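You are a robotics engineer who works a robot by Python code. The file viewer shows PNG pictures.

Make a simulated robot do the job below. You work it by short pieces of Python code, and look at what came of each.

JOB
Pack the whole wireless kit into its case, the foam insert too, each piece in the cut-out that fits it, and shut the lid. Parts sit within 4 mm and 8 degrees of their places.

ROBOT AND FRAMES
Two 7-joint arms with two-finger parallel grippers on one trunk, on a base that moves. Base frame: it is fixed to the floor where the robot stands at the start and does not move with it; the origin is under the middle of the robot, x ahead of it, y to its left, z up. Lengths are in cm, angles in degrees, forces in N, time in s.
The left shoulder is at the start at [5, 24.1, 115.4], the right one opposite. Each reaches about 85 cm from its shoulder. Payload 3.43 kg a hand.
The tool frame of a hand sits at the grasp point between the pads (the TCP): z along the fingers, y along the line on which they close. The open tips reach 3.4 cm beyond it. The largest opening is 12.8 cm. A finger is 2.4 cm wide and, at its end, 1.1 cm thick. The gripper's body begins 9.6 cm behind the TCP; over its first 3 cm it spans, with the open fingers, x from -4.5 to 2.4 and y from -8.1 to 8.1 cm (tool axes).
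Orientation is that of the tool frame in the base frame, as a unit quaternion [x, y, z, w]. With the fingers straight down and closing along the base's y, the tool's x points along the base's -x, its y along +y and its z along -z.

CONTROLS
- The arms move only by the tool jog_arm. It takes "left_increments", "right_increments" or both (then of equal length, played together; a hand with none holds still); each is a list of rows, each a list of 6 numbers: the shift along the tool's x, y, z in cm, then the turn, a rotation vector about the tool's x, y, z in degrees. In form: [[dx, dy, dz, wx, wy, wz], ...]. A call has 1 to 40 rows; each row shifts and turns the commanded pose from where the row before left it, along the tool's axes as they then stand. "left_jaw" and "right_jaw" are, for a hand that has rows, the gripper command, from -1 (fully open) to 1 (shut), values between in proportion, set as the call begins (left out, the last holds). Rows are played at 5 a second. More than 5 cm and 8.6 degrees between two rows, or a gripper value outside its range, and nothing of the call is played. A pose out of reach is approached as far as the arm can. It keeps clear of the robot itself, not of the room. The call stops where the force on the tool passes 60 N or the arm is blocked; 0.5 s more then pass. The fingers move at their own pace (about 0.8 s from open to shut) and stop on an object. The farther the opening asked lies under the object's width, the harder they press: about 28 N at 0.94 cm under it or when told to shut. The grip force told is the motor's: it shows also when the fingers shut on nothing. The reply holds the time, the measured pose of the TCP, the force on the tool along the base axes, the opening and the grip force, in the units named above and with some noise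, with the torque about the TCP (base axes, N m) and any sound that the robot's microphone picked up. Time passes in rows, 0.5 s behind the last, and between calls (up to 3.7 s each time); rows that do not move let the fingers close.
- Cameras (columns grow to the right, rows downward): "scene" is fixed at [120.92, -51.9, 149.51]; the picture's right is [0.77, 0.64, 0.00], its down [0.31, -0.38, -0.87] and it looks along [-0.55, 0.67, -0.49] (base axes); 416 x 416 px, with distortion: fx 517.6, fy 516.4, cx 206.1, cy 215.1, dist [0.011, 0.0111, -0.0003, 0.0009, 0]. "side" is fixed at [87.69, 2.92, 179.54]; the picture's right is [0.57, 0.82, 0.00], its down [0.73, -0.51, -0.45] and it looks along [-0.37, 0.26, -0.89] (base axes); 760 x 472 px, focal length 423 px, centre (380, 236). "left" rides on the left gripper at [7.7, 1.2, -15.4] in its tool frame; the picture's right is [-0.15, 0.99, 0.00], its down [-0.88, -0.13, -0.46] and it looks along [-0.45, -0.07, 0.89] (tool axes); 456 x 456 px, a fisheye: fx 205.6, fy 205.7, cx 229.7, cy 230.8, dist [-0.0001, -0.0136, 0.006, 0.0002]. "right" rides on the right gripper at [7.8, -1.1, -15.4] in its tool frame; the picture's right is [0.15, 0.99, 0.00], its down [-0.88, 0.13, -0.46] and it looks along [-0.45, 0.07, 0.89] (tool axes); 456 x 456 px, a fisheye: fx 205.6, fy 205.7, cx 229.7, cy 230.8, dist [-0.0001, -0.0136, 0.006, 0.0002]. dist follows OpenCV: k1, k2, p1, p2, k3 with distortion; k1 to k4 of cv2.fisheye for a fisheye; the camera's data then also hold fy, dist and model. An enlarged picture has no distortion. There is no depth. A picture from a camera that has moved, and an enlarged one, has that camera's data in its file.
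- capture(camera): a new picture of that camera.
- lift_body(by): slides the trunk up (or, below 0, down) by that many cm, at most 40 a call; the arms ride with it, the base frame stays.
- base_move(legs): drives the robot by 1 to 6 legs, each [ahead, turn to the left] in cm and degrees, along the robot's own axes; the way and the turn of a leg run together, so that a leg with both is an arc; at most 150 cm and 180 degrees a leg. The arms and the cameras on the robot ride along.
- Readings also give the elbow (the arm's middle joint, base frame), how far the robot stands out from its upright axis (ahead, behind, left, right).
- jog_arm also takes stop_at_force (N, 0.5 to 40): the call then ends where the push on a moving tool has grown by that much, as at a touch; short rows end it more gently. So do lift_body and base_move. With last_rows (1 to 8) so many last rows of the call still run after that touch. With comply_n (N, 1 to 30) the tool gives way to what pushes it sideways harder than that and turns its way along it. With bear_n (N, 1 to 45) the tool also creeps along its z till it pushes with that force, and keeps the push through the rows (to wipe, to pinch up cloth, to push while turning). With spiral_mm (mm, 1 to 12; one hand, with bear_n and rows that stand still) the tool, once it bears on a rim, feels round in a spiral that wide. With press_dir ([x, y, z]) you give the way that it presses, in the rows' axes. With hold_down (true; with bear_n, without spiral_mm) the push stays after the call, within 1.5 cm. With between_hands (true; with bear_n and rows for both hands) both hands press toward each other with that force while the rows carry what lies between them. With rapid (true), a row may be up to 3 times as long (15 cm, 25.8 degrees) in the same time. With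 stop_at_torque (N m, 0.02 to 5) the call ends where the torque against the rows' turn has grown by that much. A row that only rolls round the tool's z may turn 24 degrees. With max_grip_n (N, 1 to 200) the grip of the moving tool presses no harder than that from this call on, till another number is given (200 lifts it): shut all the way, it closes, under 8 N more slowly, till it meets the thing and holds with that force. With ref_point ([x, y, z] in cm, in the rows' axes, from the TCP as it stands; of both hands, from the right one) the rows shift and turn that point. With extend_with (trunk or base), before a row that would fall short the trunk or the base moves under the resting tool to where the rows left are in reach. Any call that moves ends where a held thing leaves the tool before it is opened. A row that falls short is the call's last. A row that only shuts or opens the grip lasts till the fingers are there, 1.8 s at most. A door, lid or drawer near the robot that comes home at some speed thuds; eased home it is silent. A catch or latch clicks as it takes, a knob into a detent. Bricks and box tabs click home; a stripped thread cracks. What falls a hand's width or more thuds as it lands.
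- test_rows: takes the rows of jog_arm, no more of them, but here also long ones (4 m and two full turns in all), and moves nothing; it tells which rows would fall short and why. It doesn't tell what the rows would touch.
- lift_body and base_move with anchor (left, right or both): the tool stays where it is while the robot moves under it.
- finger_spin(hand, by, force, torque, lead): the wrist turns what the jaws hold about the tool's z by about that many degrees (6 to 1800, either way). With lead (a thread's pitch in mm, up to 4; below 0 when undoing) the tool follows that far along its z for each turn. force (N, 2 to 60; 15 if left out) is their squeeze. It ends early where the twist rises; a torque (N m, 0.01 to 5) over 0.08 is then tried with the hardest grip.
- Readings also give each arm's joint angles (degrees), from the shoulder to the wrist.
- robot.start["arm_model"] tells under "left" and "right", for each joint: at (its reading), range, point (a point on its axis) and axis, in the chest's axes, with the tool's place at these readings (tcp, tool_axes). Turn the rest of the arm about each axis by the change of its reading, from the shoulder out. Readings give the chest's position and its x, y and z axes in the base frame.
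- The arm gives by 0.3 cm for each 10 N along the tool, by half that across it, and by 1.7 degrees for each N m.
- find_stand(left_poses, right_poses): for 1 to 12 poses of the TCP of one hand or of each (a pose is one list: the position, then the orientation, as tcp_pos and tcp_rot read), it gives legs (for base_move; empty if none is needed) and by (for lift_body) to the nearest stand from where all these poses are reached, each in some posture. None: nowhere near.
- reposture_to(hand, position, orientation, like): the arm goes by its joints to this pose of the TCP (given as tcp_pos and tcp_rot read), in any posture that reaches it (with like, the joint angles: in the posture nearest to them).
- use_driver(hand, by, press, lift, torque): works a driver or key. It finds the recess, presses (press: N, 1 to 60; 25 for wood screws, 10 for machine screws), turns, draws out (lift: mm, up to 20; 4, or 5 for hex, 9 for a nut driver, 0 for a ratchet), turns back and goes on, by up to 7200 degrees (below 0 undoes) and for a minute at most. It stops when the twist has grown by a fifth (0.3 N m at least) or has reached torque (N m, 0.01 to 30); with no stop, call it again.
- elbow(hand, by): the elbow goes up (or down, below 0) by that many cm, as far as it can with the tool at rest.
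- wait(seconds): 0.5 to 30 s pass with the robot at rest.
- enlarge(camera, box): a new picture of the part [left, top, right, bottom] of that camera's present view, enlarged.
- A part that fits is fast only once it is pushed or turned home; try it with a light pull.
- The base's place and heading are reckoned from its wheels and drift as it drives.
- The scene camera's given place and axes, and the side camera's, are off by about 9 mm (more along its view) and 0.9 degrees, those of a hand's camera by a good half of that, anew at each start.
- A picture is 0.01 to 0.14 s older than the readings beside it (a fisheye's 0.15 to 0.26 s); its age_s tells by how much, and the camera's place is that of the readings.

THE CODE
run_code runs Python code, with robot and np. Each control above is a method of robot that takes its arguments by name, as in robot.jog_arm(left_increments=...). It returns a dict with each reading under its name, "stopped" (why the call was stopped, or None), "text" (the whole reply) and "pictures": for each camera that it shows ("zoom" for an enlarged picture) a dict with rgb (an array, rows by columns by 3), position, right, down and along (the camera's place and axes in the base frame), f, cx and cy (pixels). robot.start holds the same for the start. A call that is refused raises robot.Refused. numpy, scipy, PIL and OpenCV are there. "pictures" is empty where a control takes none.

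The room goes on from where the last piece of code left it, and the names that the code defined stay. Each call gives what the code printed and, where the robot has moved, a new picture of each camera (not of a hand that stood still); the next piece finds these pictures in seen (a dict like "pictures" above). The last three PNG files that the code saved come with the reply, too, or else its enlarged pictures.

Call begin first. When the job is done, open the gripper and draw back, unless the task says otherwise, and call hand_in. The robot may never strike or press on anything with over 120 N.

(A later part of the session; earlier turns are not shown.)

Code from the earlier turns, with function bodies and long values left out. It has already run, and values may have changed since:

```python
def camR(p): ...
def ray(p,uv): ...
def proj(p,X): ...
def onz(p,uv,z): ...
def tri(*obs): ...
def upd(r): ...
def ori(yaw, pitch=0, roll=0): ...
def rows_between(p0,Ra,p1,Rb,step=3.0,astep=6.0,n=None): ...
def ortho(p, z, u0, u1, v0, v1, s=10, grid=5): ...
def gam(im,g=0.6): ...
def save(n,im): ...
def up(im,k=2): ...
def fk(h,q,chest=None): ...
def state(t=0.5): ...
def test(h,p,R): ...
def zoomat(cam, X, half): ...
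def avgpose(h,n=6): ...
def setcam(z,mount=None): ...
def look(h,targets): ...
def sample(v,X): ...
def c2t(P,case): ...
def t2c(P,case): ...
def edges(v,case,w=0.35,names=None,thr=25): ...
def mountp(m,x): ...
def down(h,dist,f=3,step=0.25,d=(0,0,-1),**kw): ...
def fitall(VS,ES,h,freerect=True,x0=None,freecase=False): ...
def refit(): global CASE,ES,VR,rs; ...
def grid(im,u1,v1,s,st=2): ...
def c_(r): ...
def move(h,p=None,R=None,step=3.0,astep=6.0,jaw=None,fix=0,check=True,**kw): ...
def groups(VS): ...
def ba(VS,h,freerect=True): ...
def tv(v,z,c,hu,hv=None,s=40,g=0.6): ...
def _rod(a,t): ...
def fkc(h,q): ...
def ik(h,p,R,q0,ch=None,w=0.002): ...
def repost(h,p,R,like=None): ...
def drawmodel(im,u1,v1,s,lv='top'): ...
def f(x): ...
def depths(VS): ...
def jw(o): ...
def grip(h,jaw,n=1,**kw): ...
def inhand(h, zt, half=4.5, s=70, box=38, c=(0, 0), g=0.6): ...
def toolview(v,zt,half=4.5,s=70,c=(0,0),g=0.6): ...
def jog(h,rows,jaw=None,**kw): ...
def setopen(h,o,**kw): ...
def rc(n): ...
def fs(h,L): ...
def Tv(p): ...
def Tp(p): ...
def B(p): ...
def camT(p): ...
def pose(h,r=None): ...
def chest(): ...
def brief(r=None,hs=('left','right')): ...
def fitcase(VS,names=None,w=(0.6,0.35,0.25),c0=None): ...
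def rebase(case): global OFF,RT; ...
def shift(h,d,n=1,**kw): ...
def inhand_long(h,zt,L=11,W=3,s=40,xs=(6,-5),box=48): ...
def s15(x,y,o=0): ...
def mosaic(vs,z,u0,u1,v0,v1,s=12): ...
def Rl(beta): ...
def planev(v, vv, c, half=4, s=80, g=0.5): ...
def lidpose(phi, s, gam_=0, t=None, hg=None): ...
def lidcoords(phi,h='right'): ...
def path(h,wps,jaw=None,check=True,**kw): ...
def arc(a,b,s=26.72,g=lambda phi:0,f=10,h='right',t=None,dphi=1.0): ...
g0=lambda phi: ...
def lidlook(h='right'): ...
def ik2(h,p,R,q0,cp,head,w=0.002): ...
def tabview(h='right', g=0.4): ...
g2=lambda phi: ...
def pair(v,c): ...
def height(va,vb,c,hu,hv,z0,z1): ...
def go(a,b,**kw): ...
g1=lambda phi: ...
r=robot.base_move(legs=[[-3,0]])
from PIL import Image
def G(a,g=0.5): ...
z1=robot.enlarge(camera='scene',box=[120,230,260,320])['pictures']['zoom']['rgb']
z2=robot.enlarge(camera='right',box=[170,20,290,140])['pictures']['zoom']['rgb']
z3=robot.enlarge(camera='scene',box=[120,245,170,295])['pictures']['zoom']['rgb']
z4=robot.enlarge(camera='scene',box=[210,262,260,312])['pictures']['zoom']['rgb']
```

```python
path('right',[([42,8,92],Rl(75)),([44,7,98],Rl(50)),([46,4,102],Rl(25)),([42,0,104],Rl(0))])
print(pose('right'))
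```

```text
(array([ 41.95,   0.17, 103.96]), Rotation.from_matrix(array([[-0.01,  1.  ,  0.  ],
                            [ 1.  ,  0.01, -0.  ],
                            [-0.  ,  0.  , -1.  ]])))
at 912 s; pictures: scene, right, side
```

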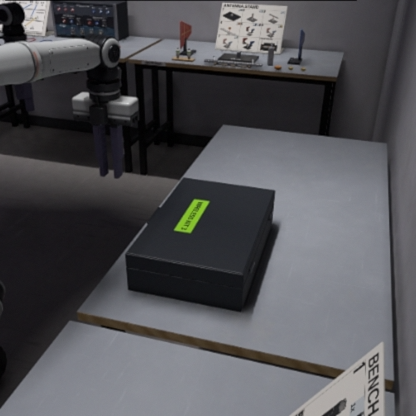

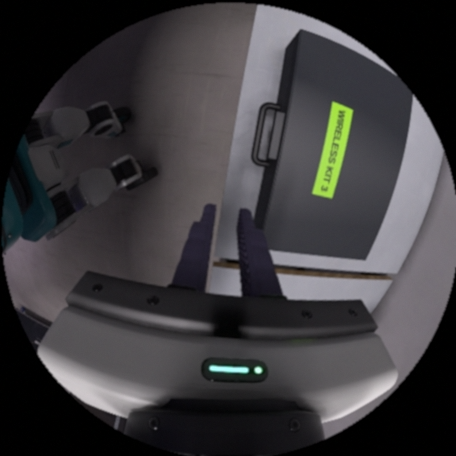

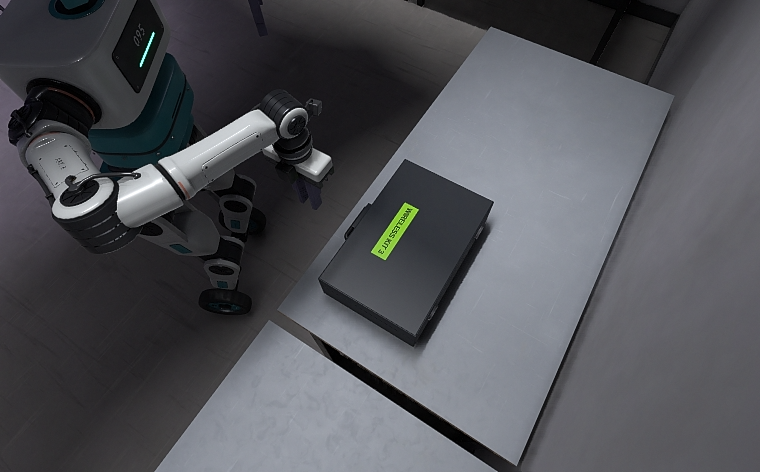

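```python
print(test('right',[52,4,96],Rl(0)))
print(test('right',[52,4,91],Rl(0)))
```

```text
{'stopped': None, 'text': 'every row is in reach', 'every row is in reach': '', 'pictures': {}}
{'stopped': None, 'text': 'every row is in reach', 'every row is in reach': '', 'pictures': {}}
at 912 s; pictures: scene, side
```

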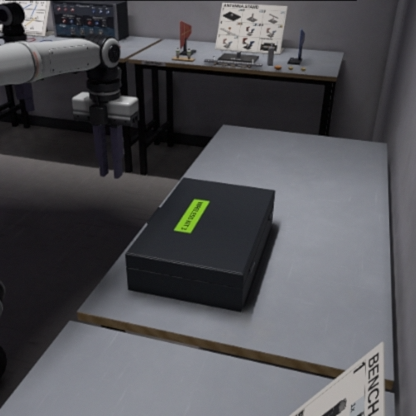

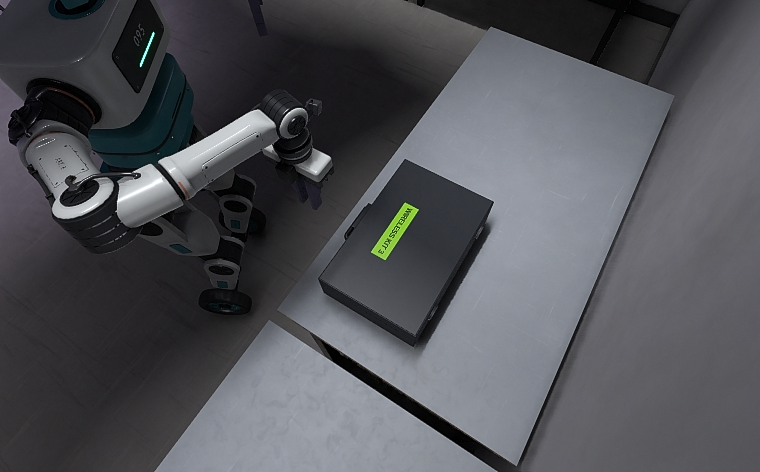

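```python
move('right',[52.5,7,97],Rl(0))
box=[120,245,170,295]
a0=robot.enlarge(camera='scene',box=box)['pictures']['zoom']['rgb']
move('right',[52.5,7,94],Rl(0),step=1.0,stop_at_force=4)
r=down('right',4,f=7,step=0.15)
print(r['stopped'], pose('right')[0], r['right_wrist_force'])
print([l for l in r['text'].split('\n') if 'sound' in l or 'click' in l or 'heard' in l])
a1=robot.enlarge(camera='scene',box=box)['pictures']['zoom']['rgb']
Image.fromarray(np.hstack([G(a0),G(a1)])).resize((a0.shape[1]*3,int(a0.shape[0]*1.5))).save('s3.png')
```

```text
stopped in row 21 (right hand): the force on the tool changed by as much as was asked; the commanded pose now lies on the row's line, as far along as the tool got [52.46  7.12 91.51] [0.4, -0.6, 2.5]
[]
at 920 s; pictures: scene, right, side, s3.png
```

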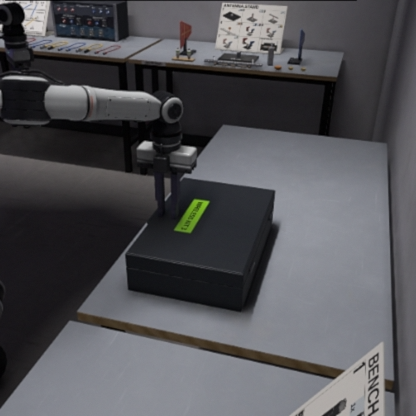

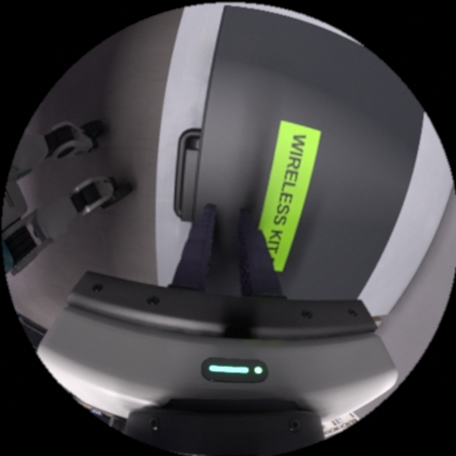

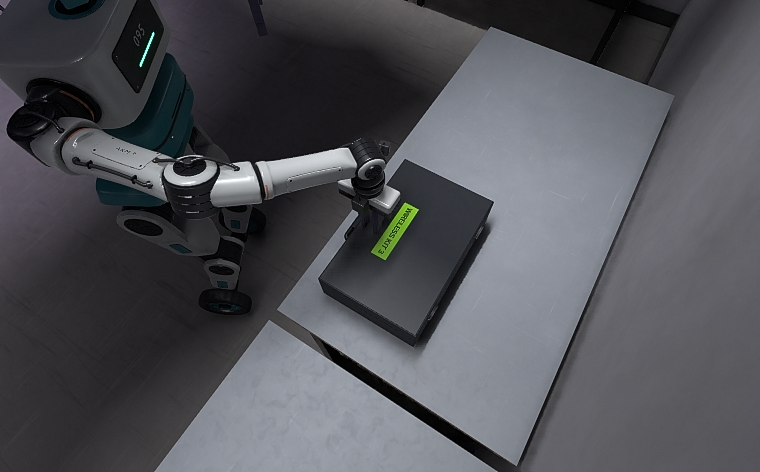

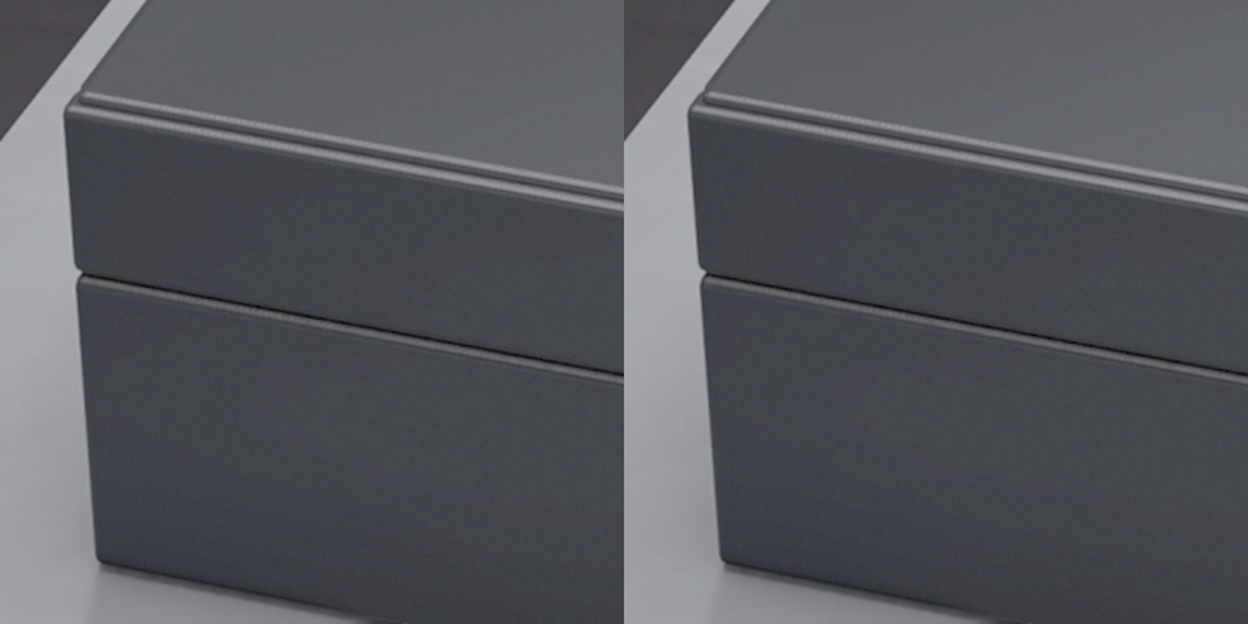

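```python
move('right',[52.5,7,99],Rl(0),step=1.5)
move('right',[42,0,104],Rl(0))
move('right',[34,-10,104],ori(-45),jaw=-1)
r=robot.wait(seconds=2); upd(r)
print(pose('right')[0], r['right_opening'], r['left_opening'])
z1=robot.enlarge(camera='scene',box=[100,160,300,330])['pictures']['zoom']['rgb']
Image.fromarray(G(z1)).resize((z1.shape[1]*2,z1.shape[0]*2)).save('s1.png')
```

```text
[ 33.84  -9.91 104.23] 12.81 12.8
at 927 s; pictures: scene, right, side, s1.png
```

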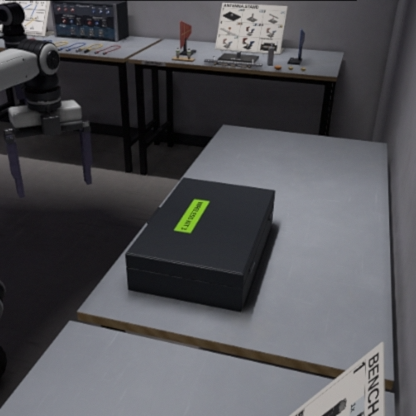

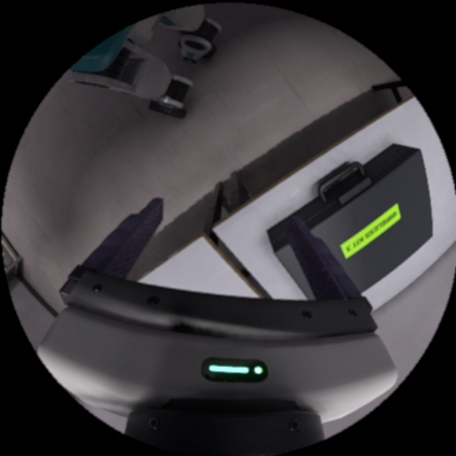

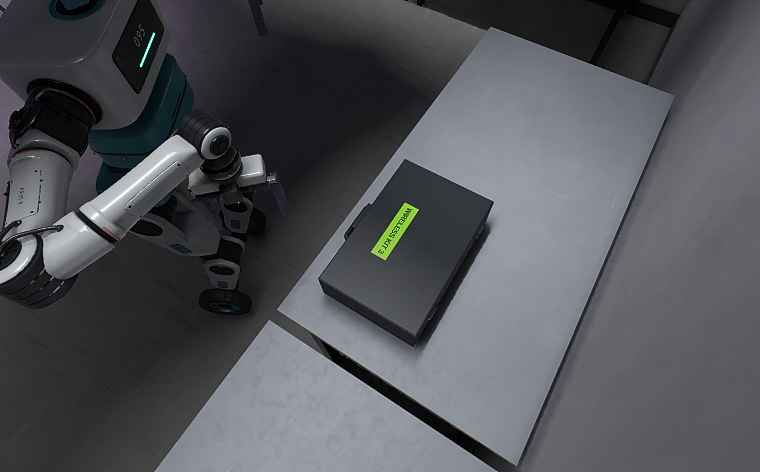

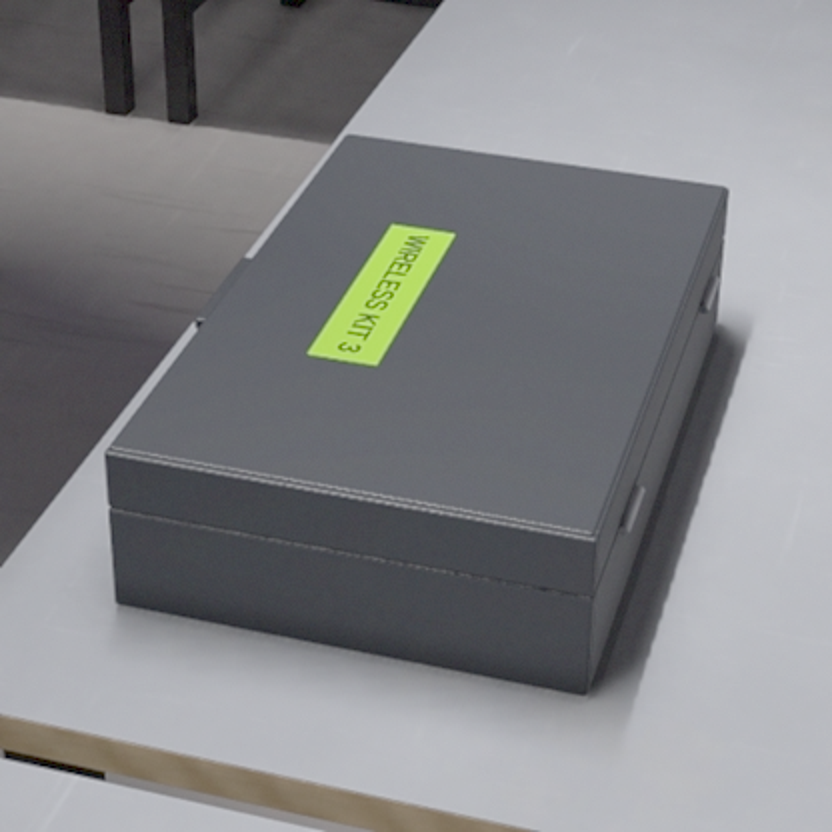

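Request:
hand_in()

```text
Handed in.
```

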